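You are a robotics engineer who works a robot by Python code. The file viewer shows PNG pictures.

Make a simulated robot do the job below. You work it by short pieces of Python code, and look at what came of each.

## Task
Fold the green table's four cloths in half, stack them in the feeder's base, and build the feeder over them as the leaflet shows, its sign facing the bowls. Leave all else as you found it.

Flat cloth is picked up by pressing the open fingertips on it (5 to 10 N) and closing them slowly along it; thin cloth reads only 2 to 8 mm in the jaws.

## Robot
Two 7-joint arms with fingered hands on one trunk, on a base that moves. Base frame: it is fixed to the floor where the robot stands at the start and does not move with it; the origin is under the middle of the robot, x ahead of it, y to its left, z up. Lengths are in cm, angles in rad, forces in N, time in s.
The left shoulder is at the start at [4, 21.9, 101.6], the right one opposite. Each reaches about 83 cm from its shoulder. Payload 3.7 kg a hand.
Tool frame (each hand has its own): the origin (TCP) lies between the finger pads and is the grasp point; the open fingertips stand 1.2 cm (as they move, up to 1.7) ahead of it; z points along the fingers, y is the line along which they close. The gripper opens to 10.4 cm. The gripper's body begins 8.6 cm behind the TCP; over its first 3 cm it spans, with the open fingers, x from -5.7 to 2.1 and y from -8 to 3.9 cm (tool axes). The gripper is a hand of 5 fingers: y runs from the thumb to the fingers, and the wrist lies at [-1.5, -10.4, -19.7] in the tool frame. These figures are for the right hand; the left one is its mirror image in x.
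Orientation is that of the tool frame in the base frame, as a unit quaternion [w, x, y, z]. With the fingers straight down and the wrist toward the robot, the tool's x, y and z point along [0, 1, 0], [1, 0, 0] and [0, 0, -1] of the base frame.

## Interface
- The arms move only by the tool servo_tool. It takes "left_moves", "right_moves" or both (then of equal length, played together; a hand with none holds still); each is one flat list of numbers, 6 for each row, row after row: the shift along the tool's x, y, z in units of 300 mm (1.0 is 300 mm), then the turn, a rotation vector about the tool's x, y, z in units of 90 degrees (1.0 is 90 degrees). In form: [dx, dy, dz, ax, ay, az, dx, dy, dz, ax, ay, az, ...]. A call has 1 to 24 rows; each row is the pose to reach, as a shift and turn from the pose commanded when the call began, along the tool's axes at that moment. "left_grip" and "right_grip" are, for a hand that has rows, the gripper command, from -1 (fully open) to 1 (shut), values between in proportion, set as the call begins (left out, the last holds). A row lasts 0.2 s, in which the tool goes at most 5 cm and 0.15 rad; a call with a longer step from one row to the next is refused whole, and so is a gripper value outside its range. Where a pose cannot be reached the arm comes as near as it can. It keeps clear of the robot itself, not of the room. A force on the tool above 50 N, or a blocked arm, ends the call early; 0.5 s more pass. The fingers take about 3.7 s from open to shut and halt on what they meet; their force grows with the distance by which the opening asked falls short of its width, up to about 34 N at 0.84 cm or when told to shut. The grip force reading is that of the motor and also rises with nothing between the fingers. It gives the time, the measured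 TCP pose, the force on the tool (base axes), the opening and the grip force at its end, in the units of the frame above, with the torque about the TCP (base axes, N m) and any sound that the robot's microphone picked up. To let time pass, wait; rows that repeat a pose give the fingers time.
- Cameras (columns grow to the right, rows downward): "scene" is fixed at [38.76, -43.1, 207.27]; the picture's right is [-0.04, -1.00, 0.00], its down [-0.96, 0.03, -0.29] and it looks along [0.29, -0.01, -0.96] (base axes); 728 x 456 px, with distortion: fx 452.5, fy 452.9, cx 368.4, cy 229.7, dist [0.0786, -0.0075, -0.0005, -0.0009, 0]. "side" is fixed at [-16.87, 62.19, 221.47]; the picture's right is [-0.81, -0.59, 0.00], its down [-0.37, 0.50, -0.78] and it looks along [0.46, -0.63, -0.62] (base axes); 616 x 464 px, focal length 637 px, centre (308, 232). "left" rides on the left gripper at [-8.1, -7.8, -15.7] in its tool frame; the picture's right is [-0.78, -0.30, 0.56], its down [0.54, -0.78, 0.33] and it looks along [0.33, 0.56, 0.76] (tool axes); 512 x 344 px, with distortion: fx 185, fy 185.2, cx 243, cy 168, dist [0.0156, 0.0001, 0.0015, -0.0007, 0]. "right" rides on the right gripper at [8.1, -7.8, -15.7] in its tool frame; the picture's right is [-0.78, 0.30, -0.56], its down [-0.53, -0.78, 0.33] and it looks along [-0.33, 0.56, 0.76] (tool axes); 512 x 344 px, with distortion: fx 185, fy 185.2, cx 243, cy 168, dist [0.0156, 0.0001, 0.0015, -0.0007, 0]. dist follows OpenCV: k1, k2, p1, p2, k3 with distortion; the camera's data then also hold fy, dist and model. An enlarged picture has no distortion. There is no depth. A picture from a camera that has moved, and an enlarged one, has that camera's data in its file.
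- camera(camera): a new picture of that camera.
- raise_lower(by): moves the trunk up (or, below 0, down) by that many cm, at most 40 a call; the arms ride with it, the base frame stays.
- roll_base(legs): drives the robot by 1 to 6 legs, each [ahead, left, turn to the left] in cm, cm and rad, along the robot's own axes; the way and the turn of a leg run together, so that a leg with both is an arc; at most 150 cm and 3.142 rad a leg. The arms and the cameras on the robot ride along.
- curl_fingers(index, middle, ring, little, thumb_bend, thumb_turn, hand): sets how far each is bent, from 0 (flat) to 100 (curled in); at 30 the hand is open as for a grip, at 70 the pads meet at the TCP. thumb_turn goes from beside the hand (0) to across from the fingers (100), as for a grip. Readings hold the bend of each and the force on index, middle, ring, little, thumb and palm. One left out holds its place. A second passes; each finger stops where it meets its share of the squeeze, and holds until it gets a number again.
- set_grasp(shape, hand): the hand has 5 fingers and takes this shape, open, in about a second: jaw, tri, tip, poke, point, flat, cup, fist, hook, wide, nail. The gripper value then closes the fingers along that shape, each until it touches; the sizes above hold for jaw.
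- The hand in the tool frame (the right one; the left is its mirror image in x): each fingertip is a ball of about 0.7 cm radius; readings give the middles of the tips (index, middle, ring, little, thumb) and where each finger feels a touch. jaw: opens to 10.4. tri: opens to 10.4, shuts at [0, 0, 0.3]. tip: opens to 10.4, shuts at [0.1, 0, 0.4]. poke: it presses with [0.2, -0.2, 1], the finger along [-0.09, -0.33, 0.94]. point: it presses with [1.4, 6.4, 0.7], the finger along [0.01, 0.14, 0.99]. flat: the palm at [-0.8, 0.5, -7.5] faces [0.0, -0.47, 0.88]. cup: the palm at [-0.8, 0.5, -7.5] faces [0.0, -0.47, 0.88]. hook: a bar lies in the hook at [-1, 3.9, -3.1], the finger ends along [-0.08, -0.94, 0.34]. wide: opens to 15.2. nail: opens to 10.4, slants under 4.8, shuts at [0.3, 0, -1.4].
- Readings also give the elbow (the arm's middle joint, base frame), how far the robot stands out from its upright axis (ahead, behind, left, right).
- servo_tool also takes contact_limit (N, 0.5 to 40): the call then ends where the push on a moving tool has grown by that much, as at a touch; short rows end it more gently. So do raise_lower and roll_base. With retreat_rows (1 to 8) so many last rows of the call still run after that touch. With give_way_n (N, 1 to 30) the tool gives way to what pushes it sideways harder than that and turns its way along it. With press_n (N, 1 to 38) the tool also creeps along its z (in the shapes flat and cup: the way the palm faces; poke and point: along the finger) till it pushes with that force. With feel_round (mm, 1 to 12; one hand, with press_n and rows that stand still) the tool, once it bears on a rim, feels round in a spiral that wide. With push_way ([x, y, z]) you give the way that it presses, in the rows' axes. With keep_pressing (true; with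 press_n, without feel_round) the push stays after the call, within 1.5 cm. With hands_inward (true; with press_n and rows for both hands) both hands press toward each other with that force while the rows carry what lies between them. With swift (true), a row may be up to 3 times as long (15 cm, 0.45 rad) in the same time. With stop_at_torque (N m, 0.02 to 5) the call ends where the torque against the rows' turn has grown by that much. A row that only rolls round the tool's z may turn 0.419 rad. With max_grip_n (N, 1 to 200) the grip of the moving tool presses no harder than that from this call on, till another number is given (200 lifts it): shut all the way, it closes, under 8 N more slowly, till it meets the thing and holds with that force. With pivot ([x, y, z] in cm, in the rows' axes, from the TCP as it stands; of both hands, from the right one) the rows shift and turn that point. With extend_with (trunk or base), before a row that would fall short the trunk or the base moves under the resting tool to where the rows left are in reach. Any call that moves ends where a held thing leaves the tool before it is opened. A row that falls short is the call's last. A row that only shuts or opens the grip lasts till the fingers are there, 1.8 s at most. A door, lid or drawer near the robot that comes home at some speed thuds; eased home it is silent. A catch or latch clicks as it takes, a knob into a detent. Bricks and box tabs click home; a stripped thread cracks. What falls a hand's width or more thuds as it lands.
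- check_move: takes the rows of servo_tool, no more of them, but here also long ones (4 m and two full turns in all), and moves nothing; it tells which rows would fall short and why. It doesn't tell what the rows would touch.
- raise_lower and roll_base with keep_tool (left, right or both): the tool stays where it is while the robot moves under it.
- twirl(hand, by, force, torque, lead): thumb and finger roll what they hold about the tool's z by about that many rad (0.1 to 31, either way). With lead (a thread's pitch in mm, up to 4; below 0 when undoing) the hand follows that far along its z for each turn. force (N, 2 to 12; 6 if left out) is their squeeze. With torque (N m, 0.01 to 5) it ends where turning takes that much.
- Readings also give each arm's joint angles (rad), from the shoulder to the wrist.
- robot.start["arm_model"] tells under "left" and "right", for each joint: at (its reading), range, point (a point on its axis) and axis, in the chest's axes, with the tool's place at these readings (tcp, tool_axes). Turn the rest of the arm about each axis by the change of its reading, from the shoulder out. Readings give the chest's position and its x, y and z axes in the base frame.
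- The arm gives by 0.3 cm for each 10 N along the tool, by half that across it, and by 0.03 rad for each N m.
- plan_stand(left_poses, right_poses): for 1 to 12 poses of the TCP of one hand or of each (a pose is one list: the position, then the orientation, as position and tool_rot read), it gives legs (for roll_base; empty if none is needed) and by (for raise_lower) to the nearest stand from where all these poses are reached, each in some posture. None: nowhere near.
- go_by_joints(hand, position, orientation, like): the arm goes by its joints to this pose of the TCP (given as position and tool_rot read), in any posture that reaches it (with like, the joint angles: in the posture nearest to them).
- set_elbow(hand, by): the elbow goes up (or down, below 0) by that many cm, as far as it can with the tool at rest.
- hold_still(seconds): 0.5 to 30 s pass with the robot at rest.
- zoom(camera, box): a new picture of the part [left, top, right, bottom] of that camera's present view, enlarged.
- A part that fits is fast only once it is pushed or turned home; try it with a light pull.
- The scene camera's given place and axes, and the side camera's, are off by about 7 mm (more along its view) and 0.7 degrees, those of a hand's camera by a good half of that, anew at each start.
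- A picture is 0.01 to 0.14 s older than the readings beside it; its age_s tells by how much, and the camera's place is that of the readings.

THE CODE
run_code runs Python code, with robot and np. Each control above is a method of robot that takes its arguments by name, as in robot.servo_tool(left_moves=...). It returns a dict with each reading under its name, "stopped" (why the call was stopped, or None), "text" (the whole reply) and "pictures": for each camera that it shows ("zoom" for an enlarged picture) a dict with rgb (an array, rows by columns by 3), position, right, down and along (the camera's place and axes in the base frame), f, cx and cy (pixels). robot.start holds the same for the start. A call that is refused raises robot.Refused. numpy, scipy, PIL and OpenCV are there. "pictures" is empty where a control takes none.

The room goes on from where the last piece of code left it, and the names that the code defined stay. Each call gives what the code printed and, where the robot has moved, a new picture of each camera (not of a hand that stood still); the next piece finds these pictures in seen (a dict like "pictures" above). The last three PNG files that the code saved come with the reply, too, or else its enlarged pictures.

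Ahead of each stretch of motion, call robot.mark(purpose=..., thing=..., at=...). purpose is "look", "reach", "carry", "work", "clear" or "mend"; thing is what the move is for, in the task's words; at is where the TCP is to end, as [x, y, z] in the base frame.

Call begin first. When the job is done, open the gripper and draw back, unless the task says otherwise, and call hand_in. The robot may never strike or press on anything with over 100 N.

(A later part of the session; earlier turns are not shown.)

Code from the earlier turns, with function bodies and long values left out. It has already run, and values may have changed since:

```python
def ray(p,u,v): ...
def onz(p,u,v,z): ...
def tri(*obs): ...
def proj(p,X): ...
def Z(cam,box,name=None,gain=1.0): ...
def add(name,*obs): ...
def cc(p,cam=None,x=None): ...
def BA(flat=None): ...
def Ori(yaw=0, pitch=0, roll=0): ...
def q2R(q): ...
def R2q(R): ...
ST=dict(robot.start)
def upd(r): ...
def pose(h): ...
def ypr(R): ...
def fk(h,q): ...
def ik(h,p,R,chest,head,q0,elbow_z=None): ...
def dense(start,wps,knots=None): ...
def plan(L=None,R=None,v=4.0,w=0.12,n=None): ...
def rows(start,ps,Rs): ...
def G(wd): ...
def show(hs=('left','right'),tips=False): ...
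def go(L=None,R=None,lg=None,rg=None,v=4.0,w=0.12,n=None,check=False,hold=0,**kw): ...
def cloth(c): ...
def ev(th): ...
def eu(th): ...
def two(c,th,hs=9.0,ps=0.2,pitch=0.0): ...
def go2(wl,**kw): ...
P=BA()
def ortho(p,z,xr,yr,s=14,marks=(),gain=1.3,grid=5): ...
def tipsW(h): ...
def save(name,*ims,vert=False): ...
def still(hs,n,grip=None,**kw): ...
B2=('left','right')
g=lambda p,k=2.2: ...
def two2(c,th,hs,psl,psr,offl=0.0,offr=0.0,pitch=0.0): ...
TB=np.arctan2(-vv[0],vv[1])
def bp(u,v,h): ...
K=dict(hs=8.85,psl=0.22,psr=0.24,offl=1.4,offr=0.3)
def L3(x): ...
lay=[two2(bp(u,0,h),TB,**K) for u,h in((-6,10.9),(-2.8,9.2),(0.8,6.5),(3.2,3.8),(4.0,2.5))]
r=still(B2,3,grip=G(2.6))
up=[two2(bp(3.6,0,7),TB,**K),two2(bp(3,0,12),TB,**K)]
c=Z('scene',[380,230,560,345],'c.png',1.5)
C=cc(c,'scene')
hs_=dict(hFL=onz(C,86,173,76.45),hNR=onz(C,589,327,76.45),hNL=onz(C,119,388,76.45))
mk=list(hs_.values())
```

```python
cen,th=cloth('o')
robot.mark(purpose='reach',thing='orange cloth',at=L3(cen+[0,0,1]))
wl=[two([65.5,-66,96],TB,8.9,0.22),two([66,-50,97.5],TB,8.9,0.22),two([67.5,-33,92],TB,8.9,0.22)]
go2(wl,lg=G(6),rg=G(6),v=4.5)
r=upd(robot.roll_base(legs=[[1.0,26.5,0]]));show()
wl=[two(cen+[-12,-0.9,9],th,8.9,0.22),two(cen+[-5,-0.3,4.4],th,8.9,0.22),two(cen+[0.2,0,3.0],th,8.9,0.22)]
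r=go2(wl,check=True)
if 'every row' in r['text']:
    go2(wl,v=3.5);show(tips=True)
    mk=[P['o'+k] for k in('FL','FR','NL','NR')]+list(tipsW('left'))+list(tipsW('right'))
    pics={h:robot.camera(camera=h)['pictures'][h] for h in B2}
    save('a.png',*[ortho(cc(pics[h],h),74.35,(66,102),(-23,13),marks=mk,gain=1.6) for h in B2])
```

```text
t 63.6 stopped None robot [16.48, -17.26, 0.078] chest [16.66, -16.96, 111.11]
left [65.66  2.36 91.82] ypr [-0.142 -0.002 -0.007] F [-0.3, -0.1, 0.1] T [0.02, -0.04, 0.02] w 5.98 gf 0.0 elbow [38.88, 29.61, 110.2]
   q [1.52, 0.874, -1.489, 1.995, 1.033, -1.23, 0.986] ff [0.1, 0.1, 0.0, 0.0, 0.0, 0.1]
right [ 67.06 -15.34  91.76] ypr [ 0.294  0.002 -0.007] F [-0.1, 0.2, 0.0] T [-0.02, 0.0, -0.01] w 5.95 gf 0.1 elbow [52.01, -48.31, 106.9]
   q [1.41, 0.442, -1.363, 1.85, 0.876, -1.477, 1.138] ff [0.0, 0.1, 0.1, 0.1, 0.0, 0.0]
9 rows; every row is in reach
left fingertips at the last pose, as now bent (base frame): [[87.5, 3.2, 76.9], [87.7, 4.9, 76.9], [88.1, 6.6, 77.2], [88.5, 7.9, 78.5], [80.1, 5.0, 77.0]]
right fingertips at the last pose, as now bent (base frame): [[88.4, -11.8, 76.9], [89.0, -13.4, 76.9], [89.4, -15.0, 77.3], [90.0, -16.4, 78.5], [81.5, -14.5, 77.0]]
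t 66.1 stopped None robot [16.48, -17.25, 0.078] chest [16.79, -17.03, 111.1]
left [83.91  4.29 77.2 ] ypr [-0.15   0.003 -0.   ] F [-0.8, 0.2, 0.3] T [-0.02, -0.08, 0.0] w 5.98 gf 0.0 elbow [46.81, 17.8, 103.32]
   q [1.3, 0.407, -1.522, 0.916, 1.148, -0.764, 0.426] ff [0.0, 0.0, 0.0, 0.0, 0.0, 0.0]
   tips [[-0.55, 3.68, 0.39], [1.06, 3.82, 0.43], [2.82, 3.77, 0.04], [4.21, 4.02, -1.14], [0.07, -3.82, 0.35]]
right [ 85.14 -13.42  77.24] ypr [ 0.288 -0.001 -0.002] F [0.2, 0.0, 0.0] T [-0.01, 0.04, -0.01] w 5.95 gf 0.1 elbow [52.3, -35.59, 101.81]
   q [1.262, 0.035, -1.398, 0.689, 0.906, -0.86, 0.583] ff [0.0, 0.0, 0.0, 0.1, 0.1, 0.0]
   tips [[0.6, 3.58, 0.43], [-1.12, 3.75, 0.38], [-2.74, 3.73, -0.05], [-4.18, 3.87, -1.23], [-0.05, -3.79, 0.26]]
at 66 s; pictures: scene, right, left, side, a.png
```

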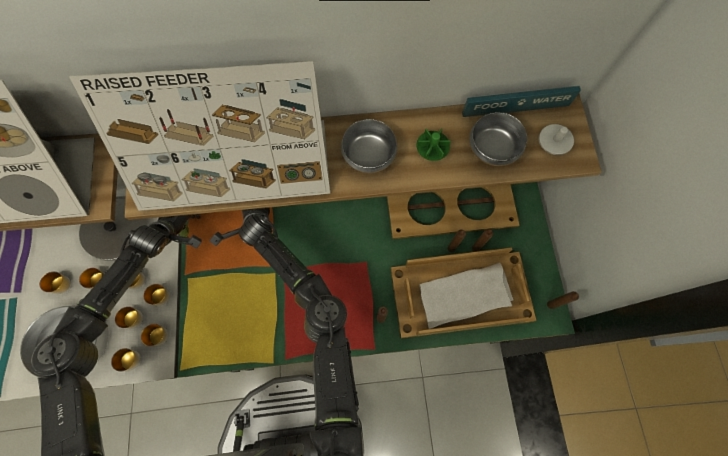

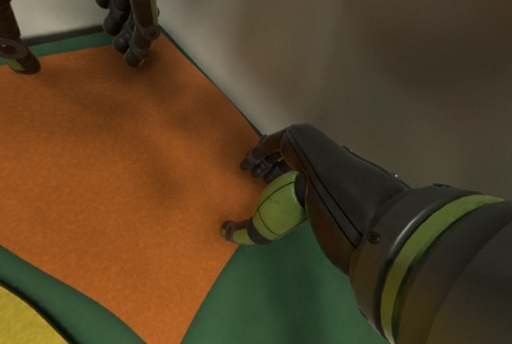

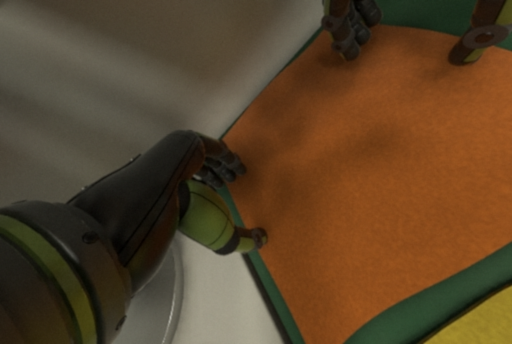

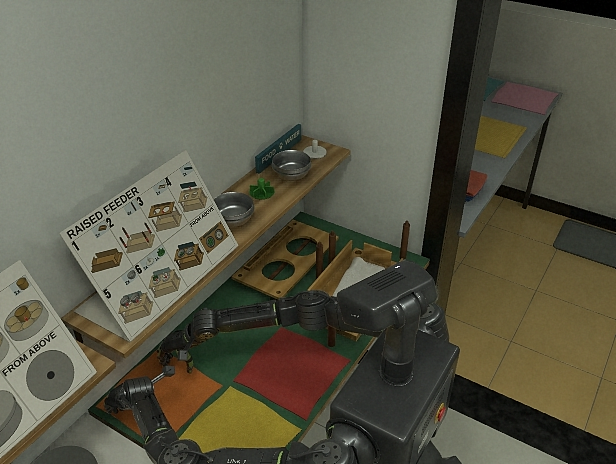

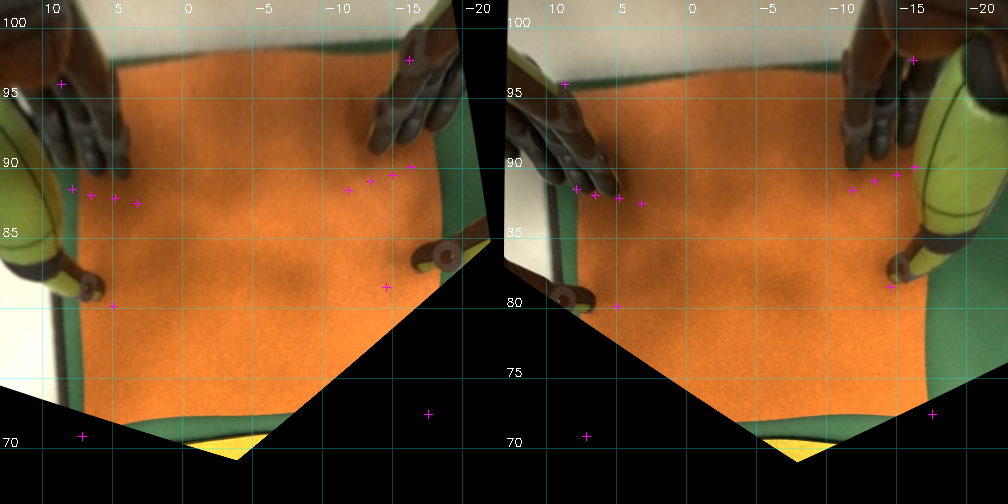

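```python
def brief(hs=B2):
    print(ST['time_s'],ST['stopped'],*[f"| {h} z {ST[h+'_position'][2]} Fz {ST[h+'_wrist_force'][2]} w {ST[h+'_width']} gf {ST[h+'_grip_force']} y {[t[1] for t in ST[h+'_fingertips']]}" for h in hs])
def pinch(hs=B2):
    still(hs,5,press_n=7,max_grip_n=20);brief(hs)
    still(hs,3,grip=G(3.8),press_n=7);brief(hs)
    still(hs,3,grip=G(2.3),press_n=7);brief(hs)
    still(hs,4,grip=1,press_n=5);brief(hs)
robot.mark(purpose='work',thing='orange cloth',at=[84.5,-4.5,75.3])
go(L=[([84.1,4.3,76.1],Ori(th-0.22))],R=[([84.85,-13.4,75.8],Ori(th+0.22))],v=1.0)
pinch();show(tips=True)
a=Z('left',[320,0,490,120]);b=Z('right',[30,0,200,120])
save('a.png',g(a,1.8),g(b,1.8))
```

```text
68.7 None | left z 75.58 Fz 6.1 w 6.06 gf 0.1 y [3.68, 3.82, 3.77, 4.02, -3.92] | right z 75.19 Fz 6.0 w 5.98 gf 0.1 y [3.58, 3.75, 3.73, 3.87, -3.79]
70.0 None | left z 75.5 Fz 6.7 w 2.5 gf 2.7 y [1.73, 2.05, 1.57, 1.83, -1.07] | right z 75.06 Fz 5.8 w 2.7 gf 3.4 y [1.71, 2.13, 1.74, 1.81, -1.03]
71.2 None | left z 75.62 Fz 6.9 w 2.42 gf 0.1 y [1.92, 1.97, 1.84, 2.06, -1.79] | right z 75.11 Fz 7.8 w 1.89 gf 2.2 y [1.36, 1.86, 1.35, 1.51, -1.09]
73.9 None | left z 75.63 Fz 5.4 w 0.61 gf 19.6 y [1.61, 1.83, 1.01, 1.27, -0.24] | right z 75.19 Fz 3.9 w 1.14 gf 20.3 y [1.29, 1.36, 0.97, 1.03, -0.77]
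t 73.9 stopped None robot [16.48, -17.25, 0.078] chest [16.74, -17.04, 111.09]
left [84.3   4.28 75.63] ypr [-0.159 -0.007 -0.004] F [1.3, -1.5, 5.4] T [-0.01, -0.25, 0.06] w 0.61 gf 19.6 elbow [46.9, 16.98, 102.3]
   q [1.269, 0.379, -1.508, 0.853, 1.159, -0.721, 0.377] ff [0.0, 0.1, 0.0, 0.0, 0.0, 0.0]
   tips [[-0.57, 1.61, 0.44], [1.08, 1.83, 0.34], [2.78, 1.01, 0.11], [4.19, 1.27, -1.22], [0.01, -0.24, 0.2]]
right [ 84.98 -13.15  75.19] ypr [ 0.287 -0.011  0.006] F [3.7, 2.0, 3.9] T [0.0, -0.08, 0.05] w 1.14 gf 20.3 elbow [51.8, -34.9, 100.79]
   q [1.227, 0.01, -1.393, 0.641, 0.883, -0.81, 0.581] ff [0.0, 0.1, 0.1, 0.0, 0.0, 0.0]
   tips [[0.62, 1.29, 0.39], [-1.1, 1.36, 0.39], [-2.82, 0.97, 0.06], [-4.24, 1.03, -1.22], [0.17, -0.77, 0.1]]
at 74 s; pictures: scene, right, left, side, a.png
```

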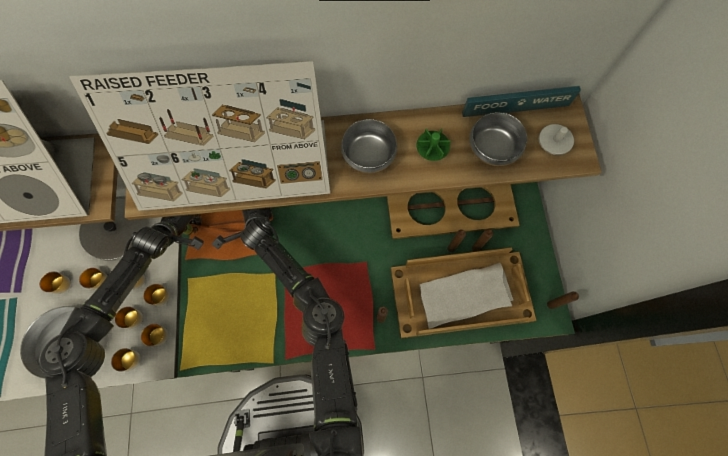

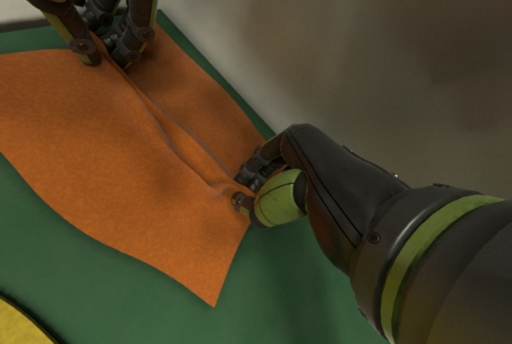

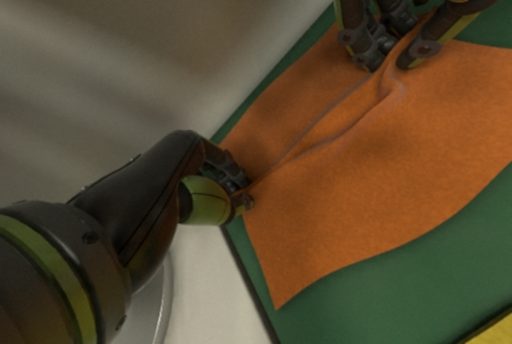

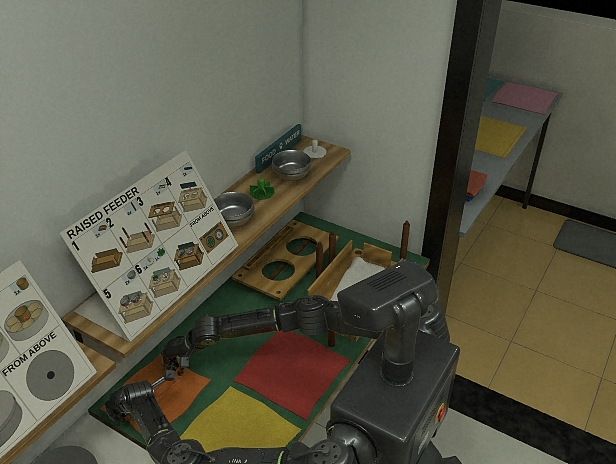

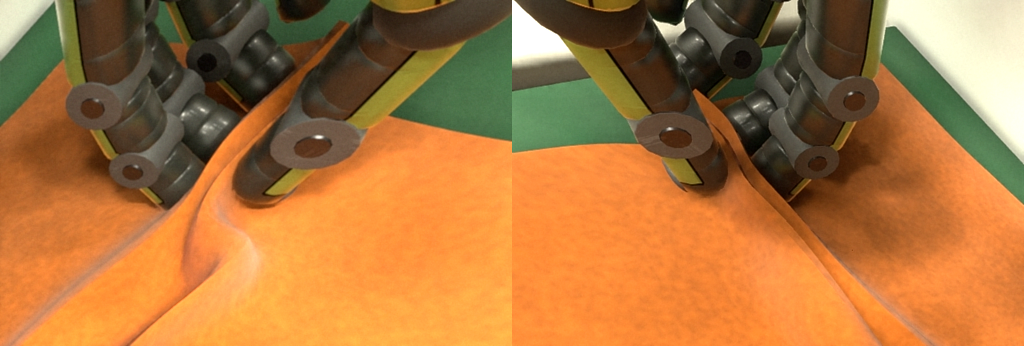

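```python
robot.mark(purpose='mend',thing='orange cloth',at=[84.5,-4.5,75.3])
still(B2,6,grip=G(6.2),press_n=5);brief()
go(L=[([84.1,4.3,76.9],Ori(th-0.22))],R=[([84.85,-13.4,76.5],Ori(th+0.22))],v=1.0,n=2);brief()
pics={h:robot.camera(camera=h)['pictures'][h] for h in B2}
mk=[P['o'+k] for k in('FL','FR','NL','NR')]+list(tipsW('left'))+list(tipsW('right'))
save('a.png',*[ortho(cc(pics[h],h),74.35,(66,102),(-23,13),marks=mk,gain=1.6) for h in B2])
```

```text
76.2 None | left z 75.58 Fz 5.2 w 3.2 gf 0.7 y [2.24, 2.28, 1.76, 1.94, -2.09] | right z 75.13 Fz 4.8 w 3.36 gf 1.7 y [2.21, 2.49, 1.9, 2.0, -1.84]
77.1 None | left z 76.45 Fz -0.2 w 3.82 gf 0.1 y [2.66, 2.7, 2.25, 2.53, -2.76] | right z 76.06 Fz 0.0 w 4.26 gf 0.0 y [2.85, 3.04, 2.57, 2.9, -3.02]
at 77 s; pictures: scene, right, left, side, a.png
```

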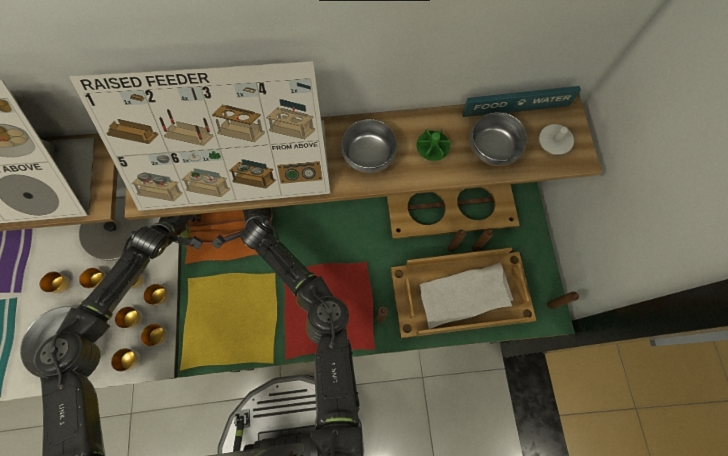

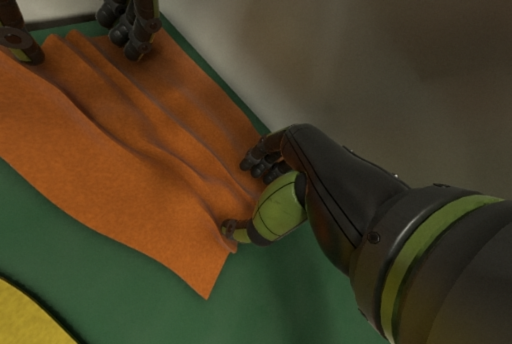

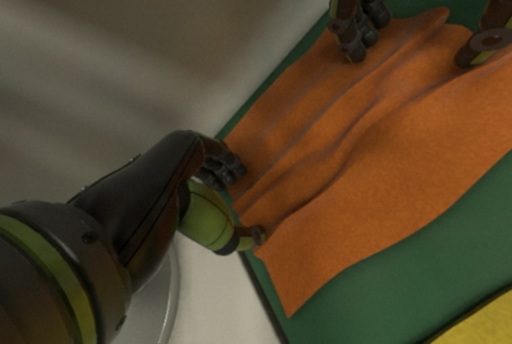

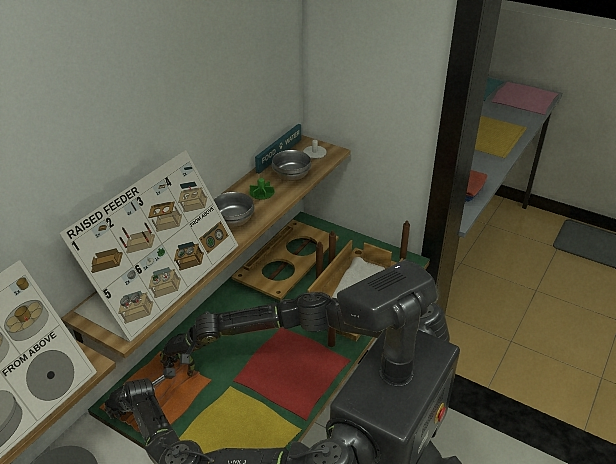

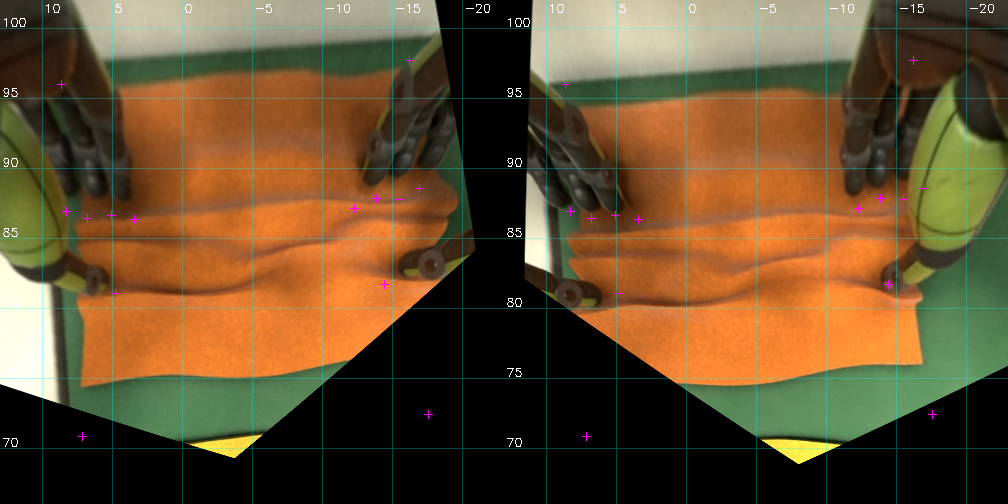

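```python
robot.mark(purpose='mend',thing='orange cloth',at=[71,-4.8,75.8])
pt=0.18
Ll=Ori(th-0.22,pt);Lr=Ori(th+0.22,pt)
go(L=[([81,4.1,78.3],Ori(th-0.22,pt/2)),([76,3.7,77.8],Ll),([75.0,3.6,76.4],Ll)],R=[([82,-13.6,78],Ori(th+0.22,pt/2)),([77,-13.9,77.4],Lr),([76.0,-14,76.0],Lr)],lg=G(4.2),rg=G(4.2),v=2.5)
still(B2,3,press_n=3);brief()
pl,_=pose('left');pr,_=pose('right')
go(L=[(pl-4.4*eu(th),Ll)],R=[(pr-4.4*eu(th),Lr)],v=0.9,press_n=3);brief()
pl,_=pose('left');pr,_=pose('right')
go(L=[(pl+[0.3,0,2],Ll),([82.4,4.2,77.6],Ori(th-0.22))],R=[(pr+[0.3,0,2],Lr),([83.4,-13.5,77.3],Ori(th+0.22))],v=3);show()
pics={h:robot.camera(camera=h)['pictures'][h] for h in B2}
mk=list(tipsW('left'))+list(tipsW('right'))
save('a.png',*[ortho(cc(pics[h],h),74.35,(66,102),(-23,13),marks=mk,gain=1.6) for h in B2])
```

```text
80.2 None | left z 76.28 Fz 1.6 w 4.19 gf 0.1 y [2.85, 2.91, 2.84, 3.03, -2.8] | right z 76.09 Fz 2.5 w 4.22 gf 0.1 y [2.85, 2.76, 2.91, 3.08, -2.97]
82.1 None | left z 76.2 Fz 0.9 w 4.14 gf 0.1 y [2.85, 2.91, 2.84, 3.03, -2.8] | right z 75.68 Fz 0.2 w 4.32 gf 0.1 y [2.85, 2.76, 2.91, 3.08, -2.97]
t 84.4 stopped None robot [16.48, -17.25, 0.078] chest [16.79, -17.04, 111.11]
left [82.39  4.18 77.57] ypr [-0.153  0.001 -0.002] F [-0.9, -0.2, 0.0] T [0.02, -0.13, 0.04] w 4.14 gf 0.1 elbow [45.99, 19.51, 103.2]
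   q [1.29, 0.464, -1.504, 1.038, 1.086, -0.796, 0.497] ff [0.0, 0.1, 0.0, 0.0, 0.0, 0.1]
right [ 83.45 -13.47  77.27] ypr [ 0.289  0.006 -0.002] F [-0.1, -0.1, -0.1] T [0.01, -0.02, -0.01] w 4.3 gf 0.1 elbow [52.01, -37.4, 100.6]
   q [1.216, 0.091, -1.33, 0.838, 0.803, -0.937, 0.642] ff [0.0, 0.0, 0.0, 0.1, 0.1, 0.0]
at 84 s; pictures: scene, right, left, side, a.png
```

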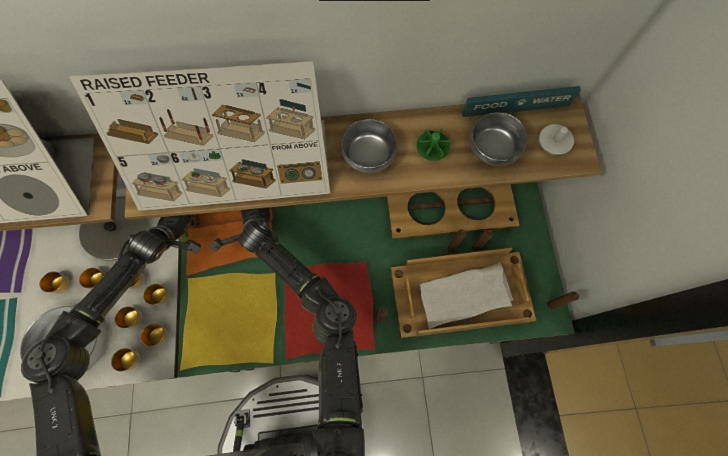

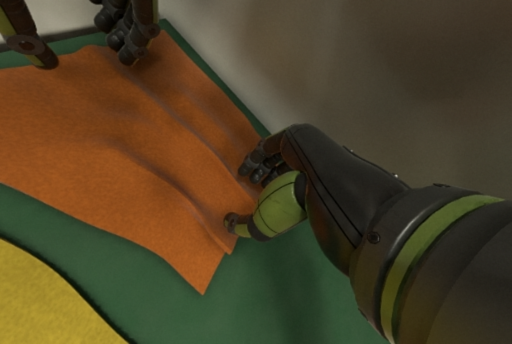

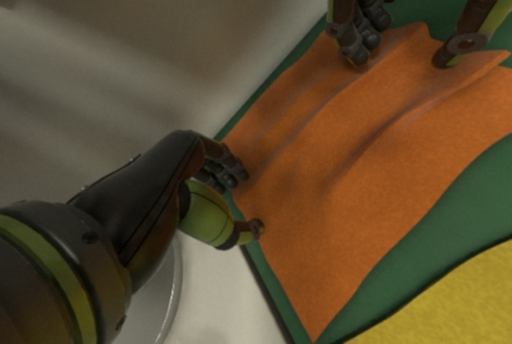

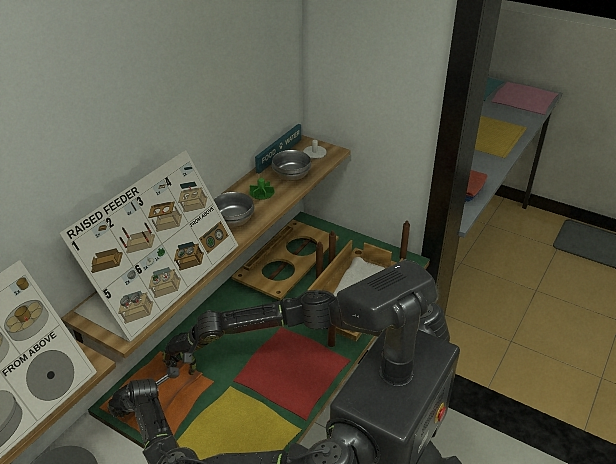

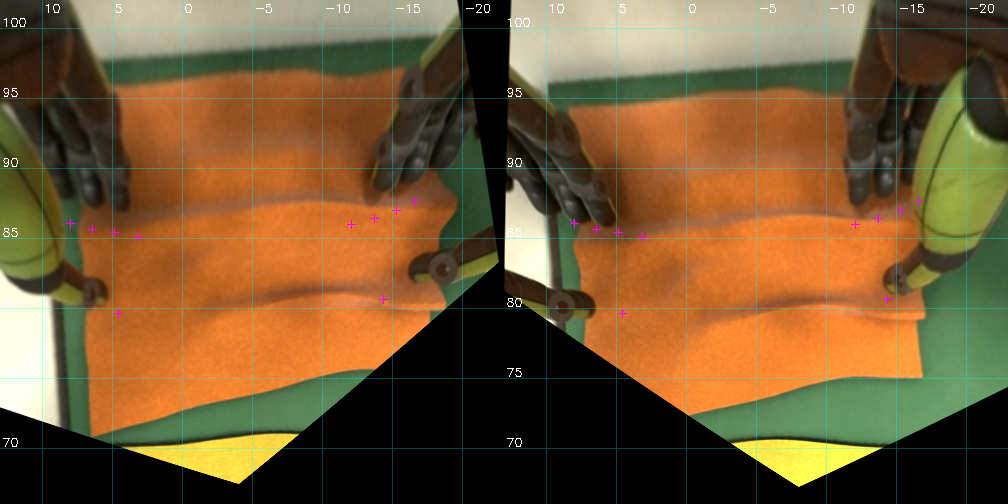

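```python
robot.mark(purpose='mend',thing='orange cloth',at=[69.5,-13.6,75.7])
go(R=[([79,-13.6,78],Ori(th+0.22,pt/2)),([74.3,-13.5,77.4],Lr),([73.7,-13.5,75.8],Lr)],v=2.5)
still(('right',),4,press_n=4);brief()
pr,_=pose('right')
go(R=[(pr-4.3*eu(th)+[0,0,-0.1],Lr)],v=0.9);brief()
pr,_=pose('right')
go(R=[(pr+[0.3,0,2],Lr),([83.4,-13.4,77.3],Ori(th+0.22))],v=3);show()
pics={h:robot.camera(camera=h)['pictures'][h] for h in B2}
mk=list(tipsW('left'))+list(tipsW('right'))
save('a.png',*[ortho(cc(pics[h],h),74.35,(66,102),(-23,13),marks=mk,gain=1.6) for h in B2])
```

```text
87.5 None | left z 77.53 Fz 0.1 w 4.14 gf 0.1 y [2.85, 2.91, 2.84, 3.03, -2.8] | right z 75.76 Fz 3.6 w 4.21 gf 0.1 y [2.85, 2.69, 2.91, 3.08, -2.97]
89.4 None | left z 77.53 Fz -0.1 w 4.14 gf 0.0 y [2.85, 2.91, 2.84, 3.03, -2.8] | right z 75.77 Fz 4.8 w 4.22 gf 0.0 y [2.66, 2.92, 2.91, 3.08, -2.97]
t 91.7 stopped None robot [16.48, -17.25, 0.078] chest [16.79, -17.02, 111.19]
left [82.39  4.2  77.54] ypr [-0.153  0.003 -0.   ] F [-0.7, -0.2, -0.1] T [0.03, -0.1, 0.03] w 4.14 gf 0.0 elbow [45.9, 19.49, 103.2]
   q [1.288, 0.464, -1.506, 1.038, 1.084, -0.796, 0.499] ff [0.0, 0.0, 0.0, 0.1, 0.0, 0.1]
right [ 83.25 -13.34  76.96] ypr [0.288 0.013 0.   ] F [-0.2, -0.1, 0.1] T [0.01, -0.02, 0.0] w 4.27 gf 0.0 elbow [51.99, -37.3, 100.58]
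   q [1.216, 0.086, -1.34, 0.833, 0.808, -0.935, 0.649] ff [0.1, 0.0, 0.1, 0.0, 0.1, 0.0]
at 92 s; pictures: scene, right, side, a.png
```

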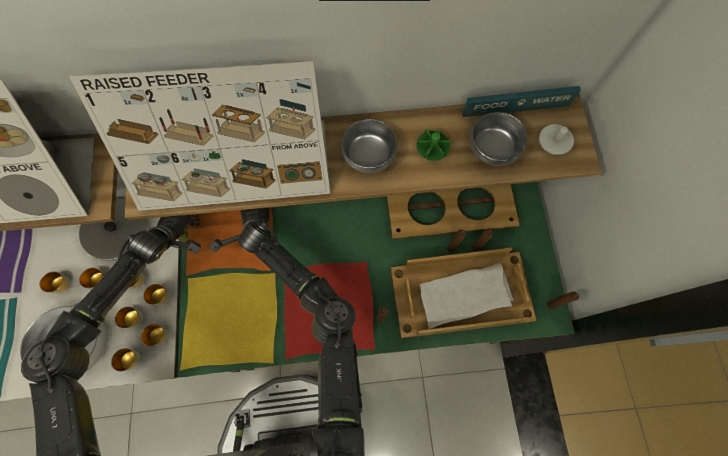

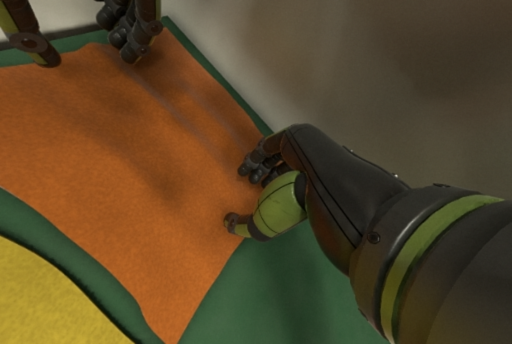

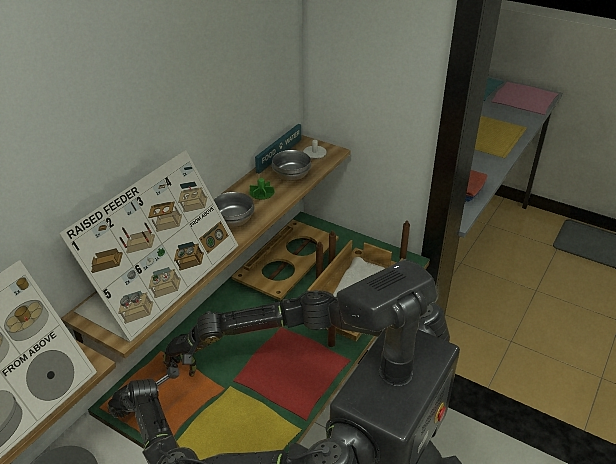

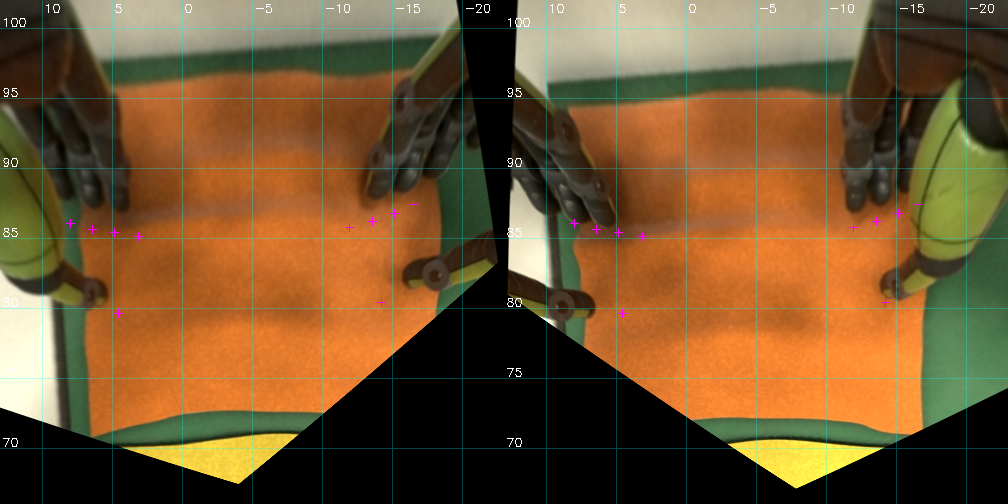

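```python
def pinch(hs=B2):
    still(hs,5,press_n=7,max_grip_n=20);brief(hs)
    still(hs,4,grip=G(2.3),press_n=7);brief(hs)
    still(hs,3,grip=1,press_n=6);brief(hs)
def lookpinch():
    a=Z('left',[320,0,490,120]);b=Z('right',[30,0,200,120])
    save('a.png',g(a,1.8),g(b,1.8))
robot.mark(purpose='work',thing='orange cloth',at=[83.5,-4.5,75.3])
go(L=[([83.3,4.2,76.0],Ori(th-0.22))],R=[([83.7,-13.3,75.6],Ori(th+0.22))],v=1.0)
pinch();show(tips=True);lookpinch()
```

```text
93.9 None | left z 75.61 Fz 5.8 w 4.34 gf 0.0 y [2.85, 2.8, 2.84, 3.03, -3.02] | right z 75.21 Fz 6.8 w 4.1 gf 0.0 y [2.82, 2.8, 2.91, 3.08, -2.88]
96.8 None | left z 75.56 Fz 8.3 w 1.5 gf 0.3 y [1.31, 1.58, 0.99, 1.34, -1.22] | right z 75.14 Fz 7.5 w 1.28 gf 0.6 y [1.03, 1.43, 0.76, 0.89, -0.8]
98.1 None | left z 75.55 Fz 5.9 w 0.98 gf 19.6 y [1.17, 1.11, 0.72, 0.86, -0.47] | right z 75.16 Fz 7.8 w 0.54 gf 19.4 y [1.02, 0.99, 0.41, 0.64, -0.28]
t 98.1 stopped None robot [16.48, -17.25, 0.078] chest [16.67, -17.06, 111.19]
left [83.48  4.12 75.55] ypr [-0.153 -0.013 -0.003] F [3.6, -0.8, 5.9] T [-0.03, -0.19, 0.05] w 0.98 gf 19.6 elbow [46.4, 17.82, 102.0]
   q [1.251, 0.407, -1.492, 0.918, 1.098, -0.733, 0.438] ff [0.0, 0.0, 0.0, 0.0, 0.0, 0.0]
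   tips [[-0.66, 1.17, 0.4], [1.06, 1.11, 0.4], [2.68, 0.72, 0.1], [4.2, 0.86, -1.23], [-0.08, -0.47, 0.02]]
right [ 83.74 -13.17  75.16] ypr [ 0.291 -0.008 -0.001] F [0.3, 1.2, 7.8] T [0.01, -0.04, 0.03] w 0.54 gf 19.4 elbow [51.61, -36.29, 99.8]
   q [1.189, 0.054, -1.339, 0.756, 0.791, -0.864, 0.627] ff [0.0, 0.1, 0.0, 0.1, 0.0, 0.0]
   tips [[0.51, 1.02, 0.44], [-1.15, 0.99, 0.41], [-2.66, 0.41, 0.1], [-4.29, 0.64, -1.17], [0.1, -0.28, 0.01]]
at 98 s; pictures: scene, right, left, side, a.png
```

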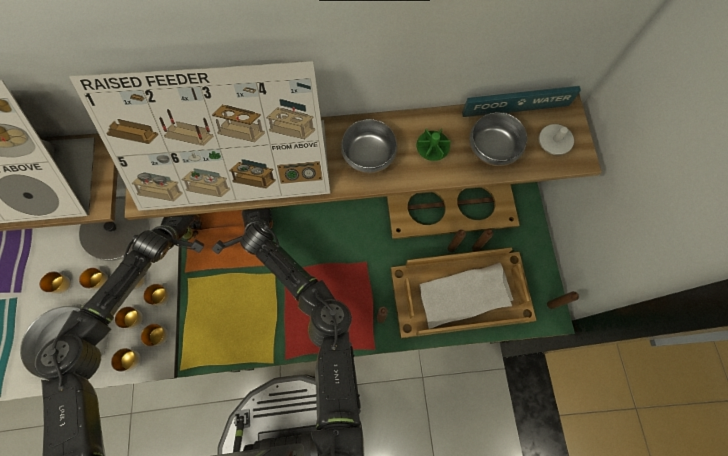

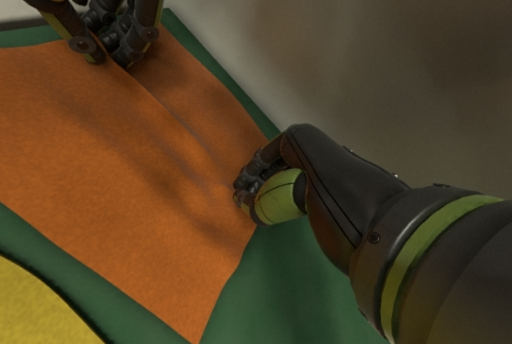

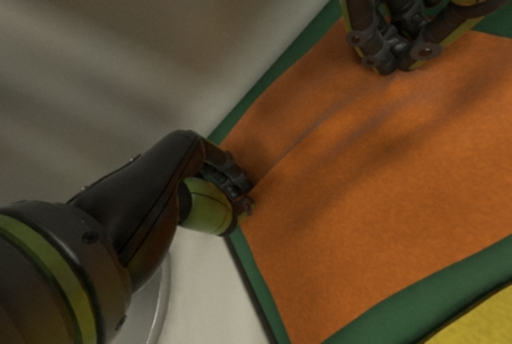

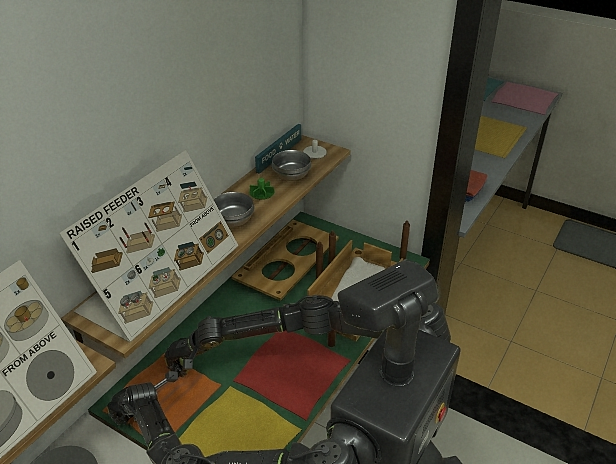

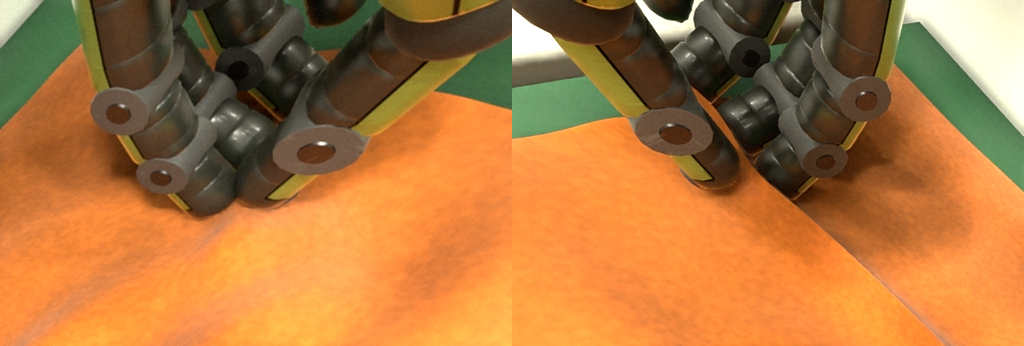

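```python
robot.mark(purpose='mend',thing='orange cloth',at=[83.5,-13.3,77.5])
pr,_=pose('right');pl,_=pose('left')
go(L=[([83.2,4.1,79.0],Ori(th-0.22))],R=[([83.5,-13.2,77.6],Ori(th+0.22,-0.04))],v=1.0)
still(('right',),5,grip=G(5.5));show(tips=True)
pics={h:robot.camera(camera=h)['pictures'][h] for h in B2}
mk=list(tipsW('left'))+list(tipsW('right'))
save('a.png',*[ortho(cc(pics[h],h),74.35,(66,102),(-23,13),marks=mk,gain=1.6) for h in B2])
```

```text
STOPPED stopped in row 6 (right hand): the held thing left the tool; the commanded pose is now the measured one
t 101.5 stopped None robot [16.48, -17.25, 0.078] chest [16.81, -17.02, 111.19]
left [83.06  4.16 78.5 ] ypr [-0.153  0.009  0.005] F [-0.7, -0.2, -0.4] T [0.0, -0.13, 0.02] w 0.5 gf 20.1 elbow [46.41, 18.8, 103.49]
   q [1.299, 0.442, -1.478, 1.0, 1.1, -0.824, 0.459] ff [0.1, 0.0, 0.1, 0.0, 0.0, 0.0]
   tips [[-0.67, 1.07, 0.3], [1.12, 1.04, 0.36], [2.65, 0.47, 0.1], [4.3, 0.59, -1.22], [-0.06, -0.53, 0.06]]
right [ 83.44 -13.44  77.04] ypr [ 0.284 -0.027  0.   ] F [0.0, -0.1, 0.0] T [0.02, 0.0, -0.01] w 5.41 gf 0.1 elbow [51.78, -38.1, 100.09]
   q [1.199, 0.11, -1.333, 0.881, 0.75, -0.918, 0.695] ff [0.0, 0.0, 0.0, 0.0, 0.0, 0.0]
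   tips [[0.66, 3.41, 0.38], [-1.14, 3.46, 0.41], [-2.73, 3.46, 0.02], [-4.23, 3.63, -1.18], [-0.04, -3.62, 0.36]]
at 102 s; pictures: scene, right, left, side, a.png
```

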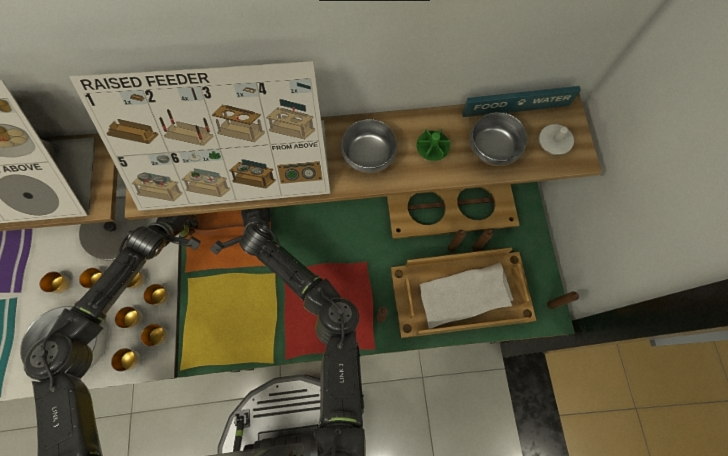

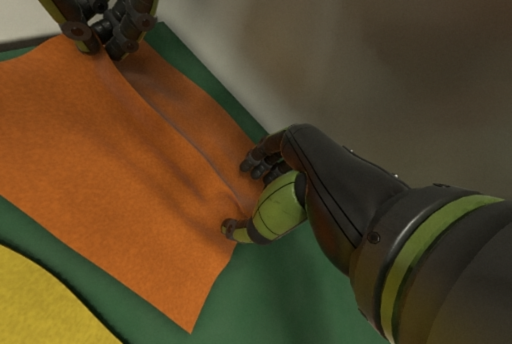

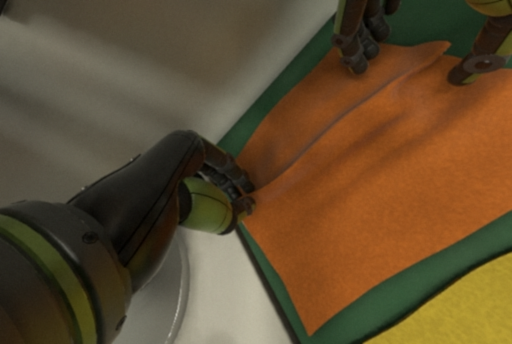

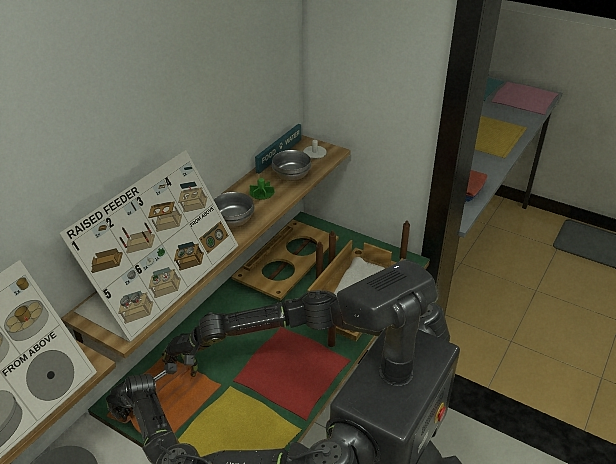

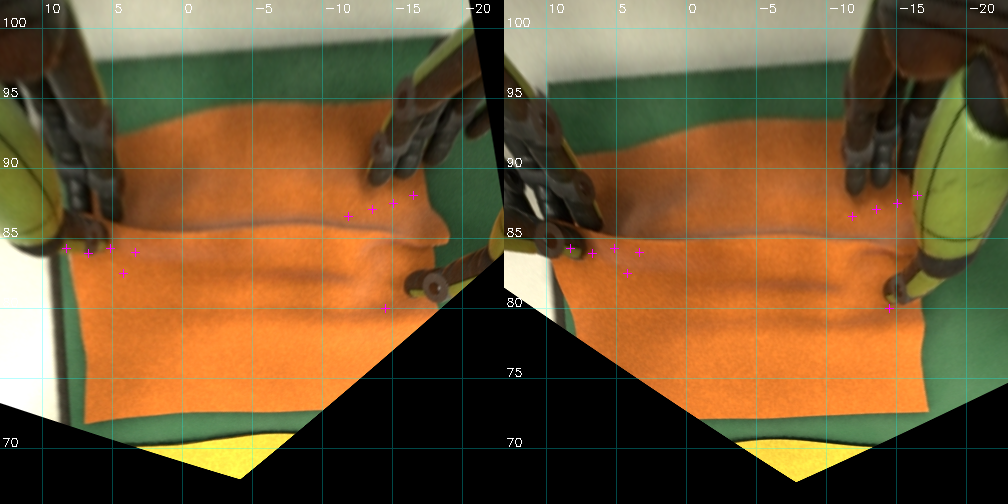

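```python
robot.mark(purpose='mend',thing='orange cloth',at=[82.4,-4.5,76])
go(L=[([81.7,4.15,76.5],Ori(th-0.22,-0.02))],R=[([83.0,-13.3,76.6],Ori(th+0.22,-0.02))],rg=G(3.6),v=0.8)
still(('left',),4,grip=G(3.6));show(tips=True)
pics={h:robot.camera(camera=h)['pictures'][h] for h in B2}
mk=list(tipsW('left'))+list(tipsW('right'))
save('b.png',*[ortho(cc(pics[h],h),74.35,(66,102),(-23,13),marks=mk,gain=1.6) for h in B2]);lookpinch()
```

```text
t 104.5 stopped None robot [16.48, -17.25, 0.078] chest [16.8, -17.02, 111.19]
left [81.68  4.2  76.43] ypr [-0.153 -0.02  -0.004] F [-0.7, 0.1, 0.2] T [-0.01, -0.07, 0.01] w 3.7 gf 0.1 elbow [45.21, 20.2, 102.19]
   q [1.248, 0.49, -1.485, 1.087, 1.019, -0.773, 0.545] ff [0.0, 0.1, 0.1, 0.1, 0.1, 0.0]
   tips [[-0.52, 2.55, 0.45], [1.07, 2.53, 0.41], [2.76, 2.65, 0.09], [4.18, 2.72, -1.33], [-0.07, -2.61, 0.25]]
right [ 82.99 -13.32  76.64] ypr [ 0.284 -0.022  0.001] F [-0.2, -0.2, 0.2] T [0.02, 0.0, 0.0] w 3.58 gf 0.1 elbow [51.69, -38.11, 99.89]
   q [1.19, 0.112, -1.335, 0.894, 0.745, -0.925, 0.703] ff [0.1, 0.1, 0.0, 0.1, 0.1, 0.0]
   tips [[0.68, 2.53, 0.37], [-1.14, 2.5, 0.38], [-2.75, 2.59, 0.0], [-4.23, 2.81, -1.21], [0.06, -2.64, 0.3]]
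at 105 s; pictures: scene, right, left, side, b.png, a.png
```

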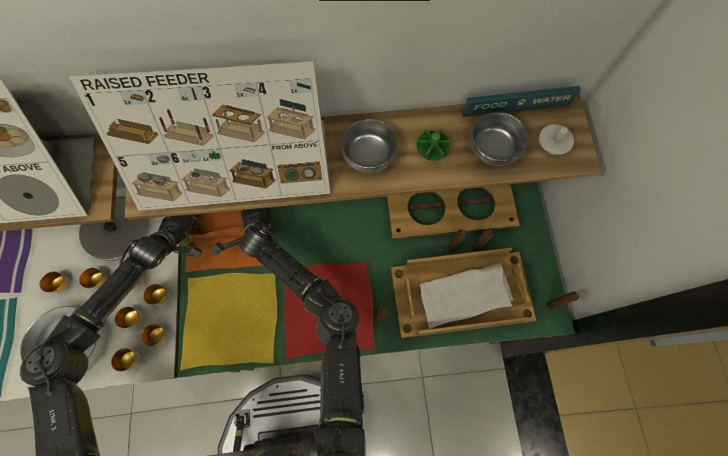

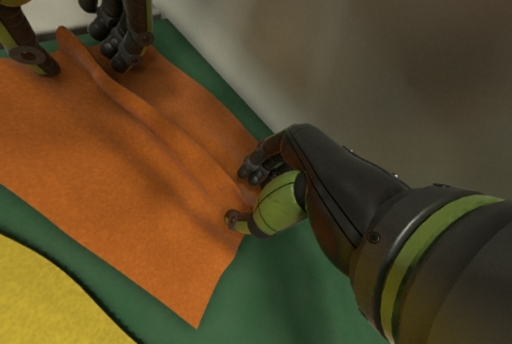

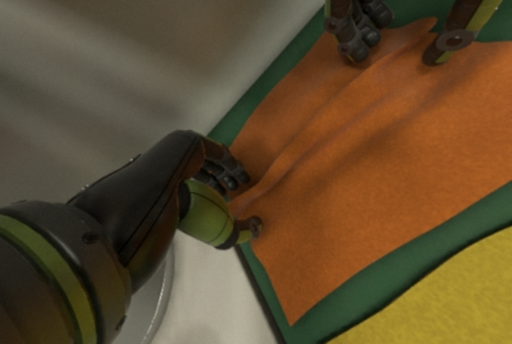

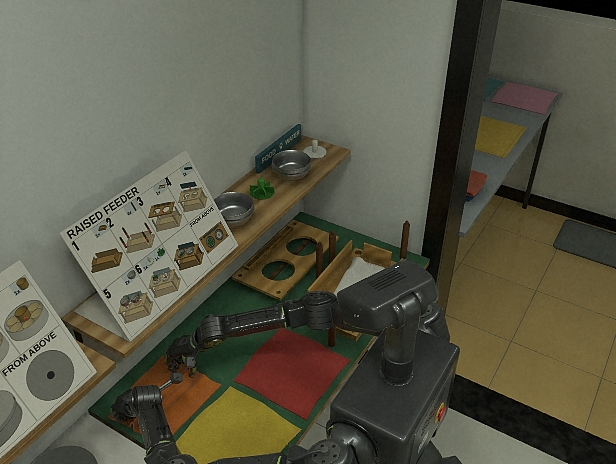

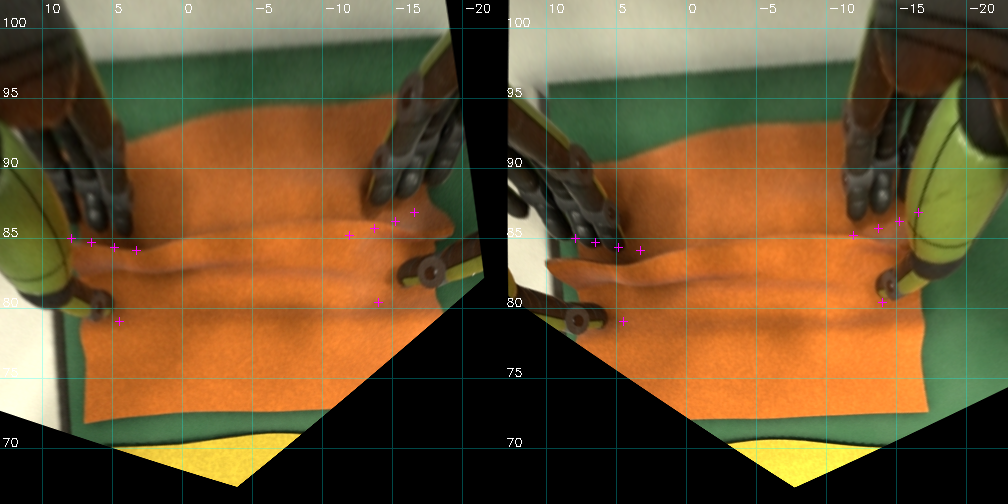

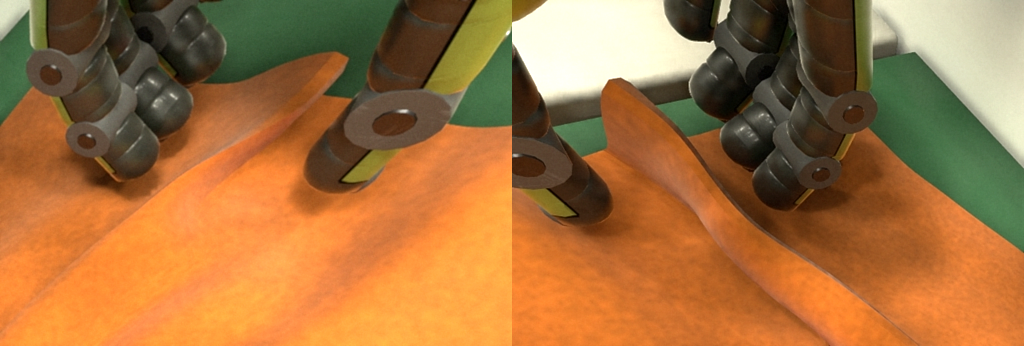

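```python
robot.mark(purpose='work',thing='orange cloth',at=[82.4,-4.5,75.3])
go(L=[([81.7,4.15,75.85],Ori(th-0.22,-0.02))],R=[([83.0,-13.3,75.5],Ori(th+0.22,-0.02))],v=1.0)
still(B2,3,press_n=7,max_grip_n=20);brief()
still(B2,5,grip=1,press_n=7);show(tips=True)
pics={h:robot.camera(camera=h)['pictures'][h] for h in B2}
mk=list(tipsW('left'))+list(tipsW('right'))
save('b.png',*[ortho(cc(pics[h],h),74.35,(66,102),(-23,13),marks=mk,gain=1.6) for h in B2]);lookpinch()
```

```text
106.5 None | left z 75.59 Fz 6.6 w 3.78 gf 0.1 y [2.55, 2.53, 2.65, 2.72, -2.61] | right z 75.21 Fz 5.4 w 3.9 gf 6.8 y [2.53, 2.5, 2.6, 2.81, -2.67]
t 109.2 stopped None robot [16.48, -17.25, 0.078] chest [16.65, -17.1, 111.19]
left [81.88  3.84 75.66] ypr [-0.156 -0.031  0.002] F [0.4, -1.7, 7.2] T [0.0, -0.13, 0.0] w 0.0 gf 19.8 elbow [45.32, 19.69, 101.69]
   q [1.232, 0.473, -1.485, 1.063, 0.995, -0.749, 0.552] ff [0.1, 0.0, 0.0, 0.0, 0.0, 0.0]
   tips [[-0.49, 0.21, 0.33], [1.23, 0.21, 0.49], [2.89, -0.02, 0.01], [4.36, 0.09, -1.17], [-0.01, -1.56, 0.13]]
right [ 83.2  -13.29  75.17] ypr [ 0.284 -0.032  0.001] F [3.7, -0.5, 7.2] T [0.01, -0.08, -0.01] w 1.14 gf 20.0 elbow [51.39, -37.41, 99.2]
   q [1.168, 0.089, -1.335, 0.84, 0.728, -0.878, 0.693] ff [0.0, 0.0, 0.0, 0.0, 0.0, 0.0]
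   tips [[0.72, 1.4, 0.39], [-1.11, 1.41, 0.42], [-2.85, 0.83, -0.01], [-4.34, 0.92, -1.15], [0.24, -0.49, 0.01]]
at 109 s; pictures: scene, right, left, side, b.png, a.png
```

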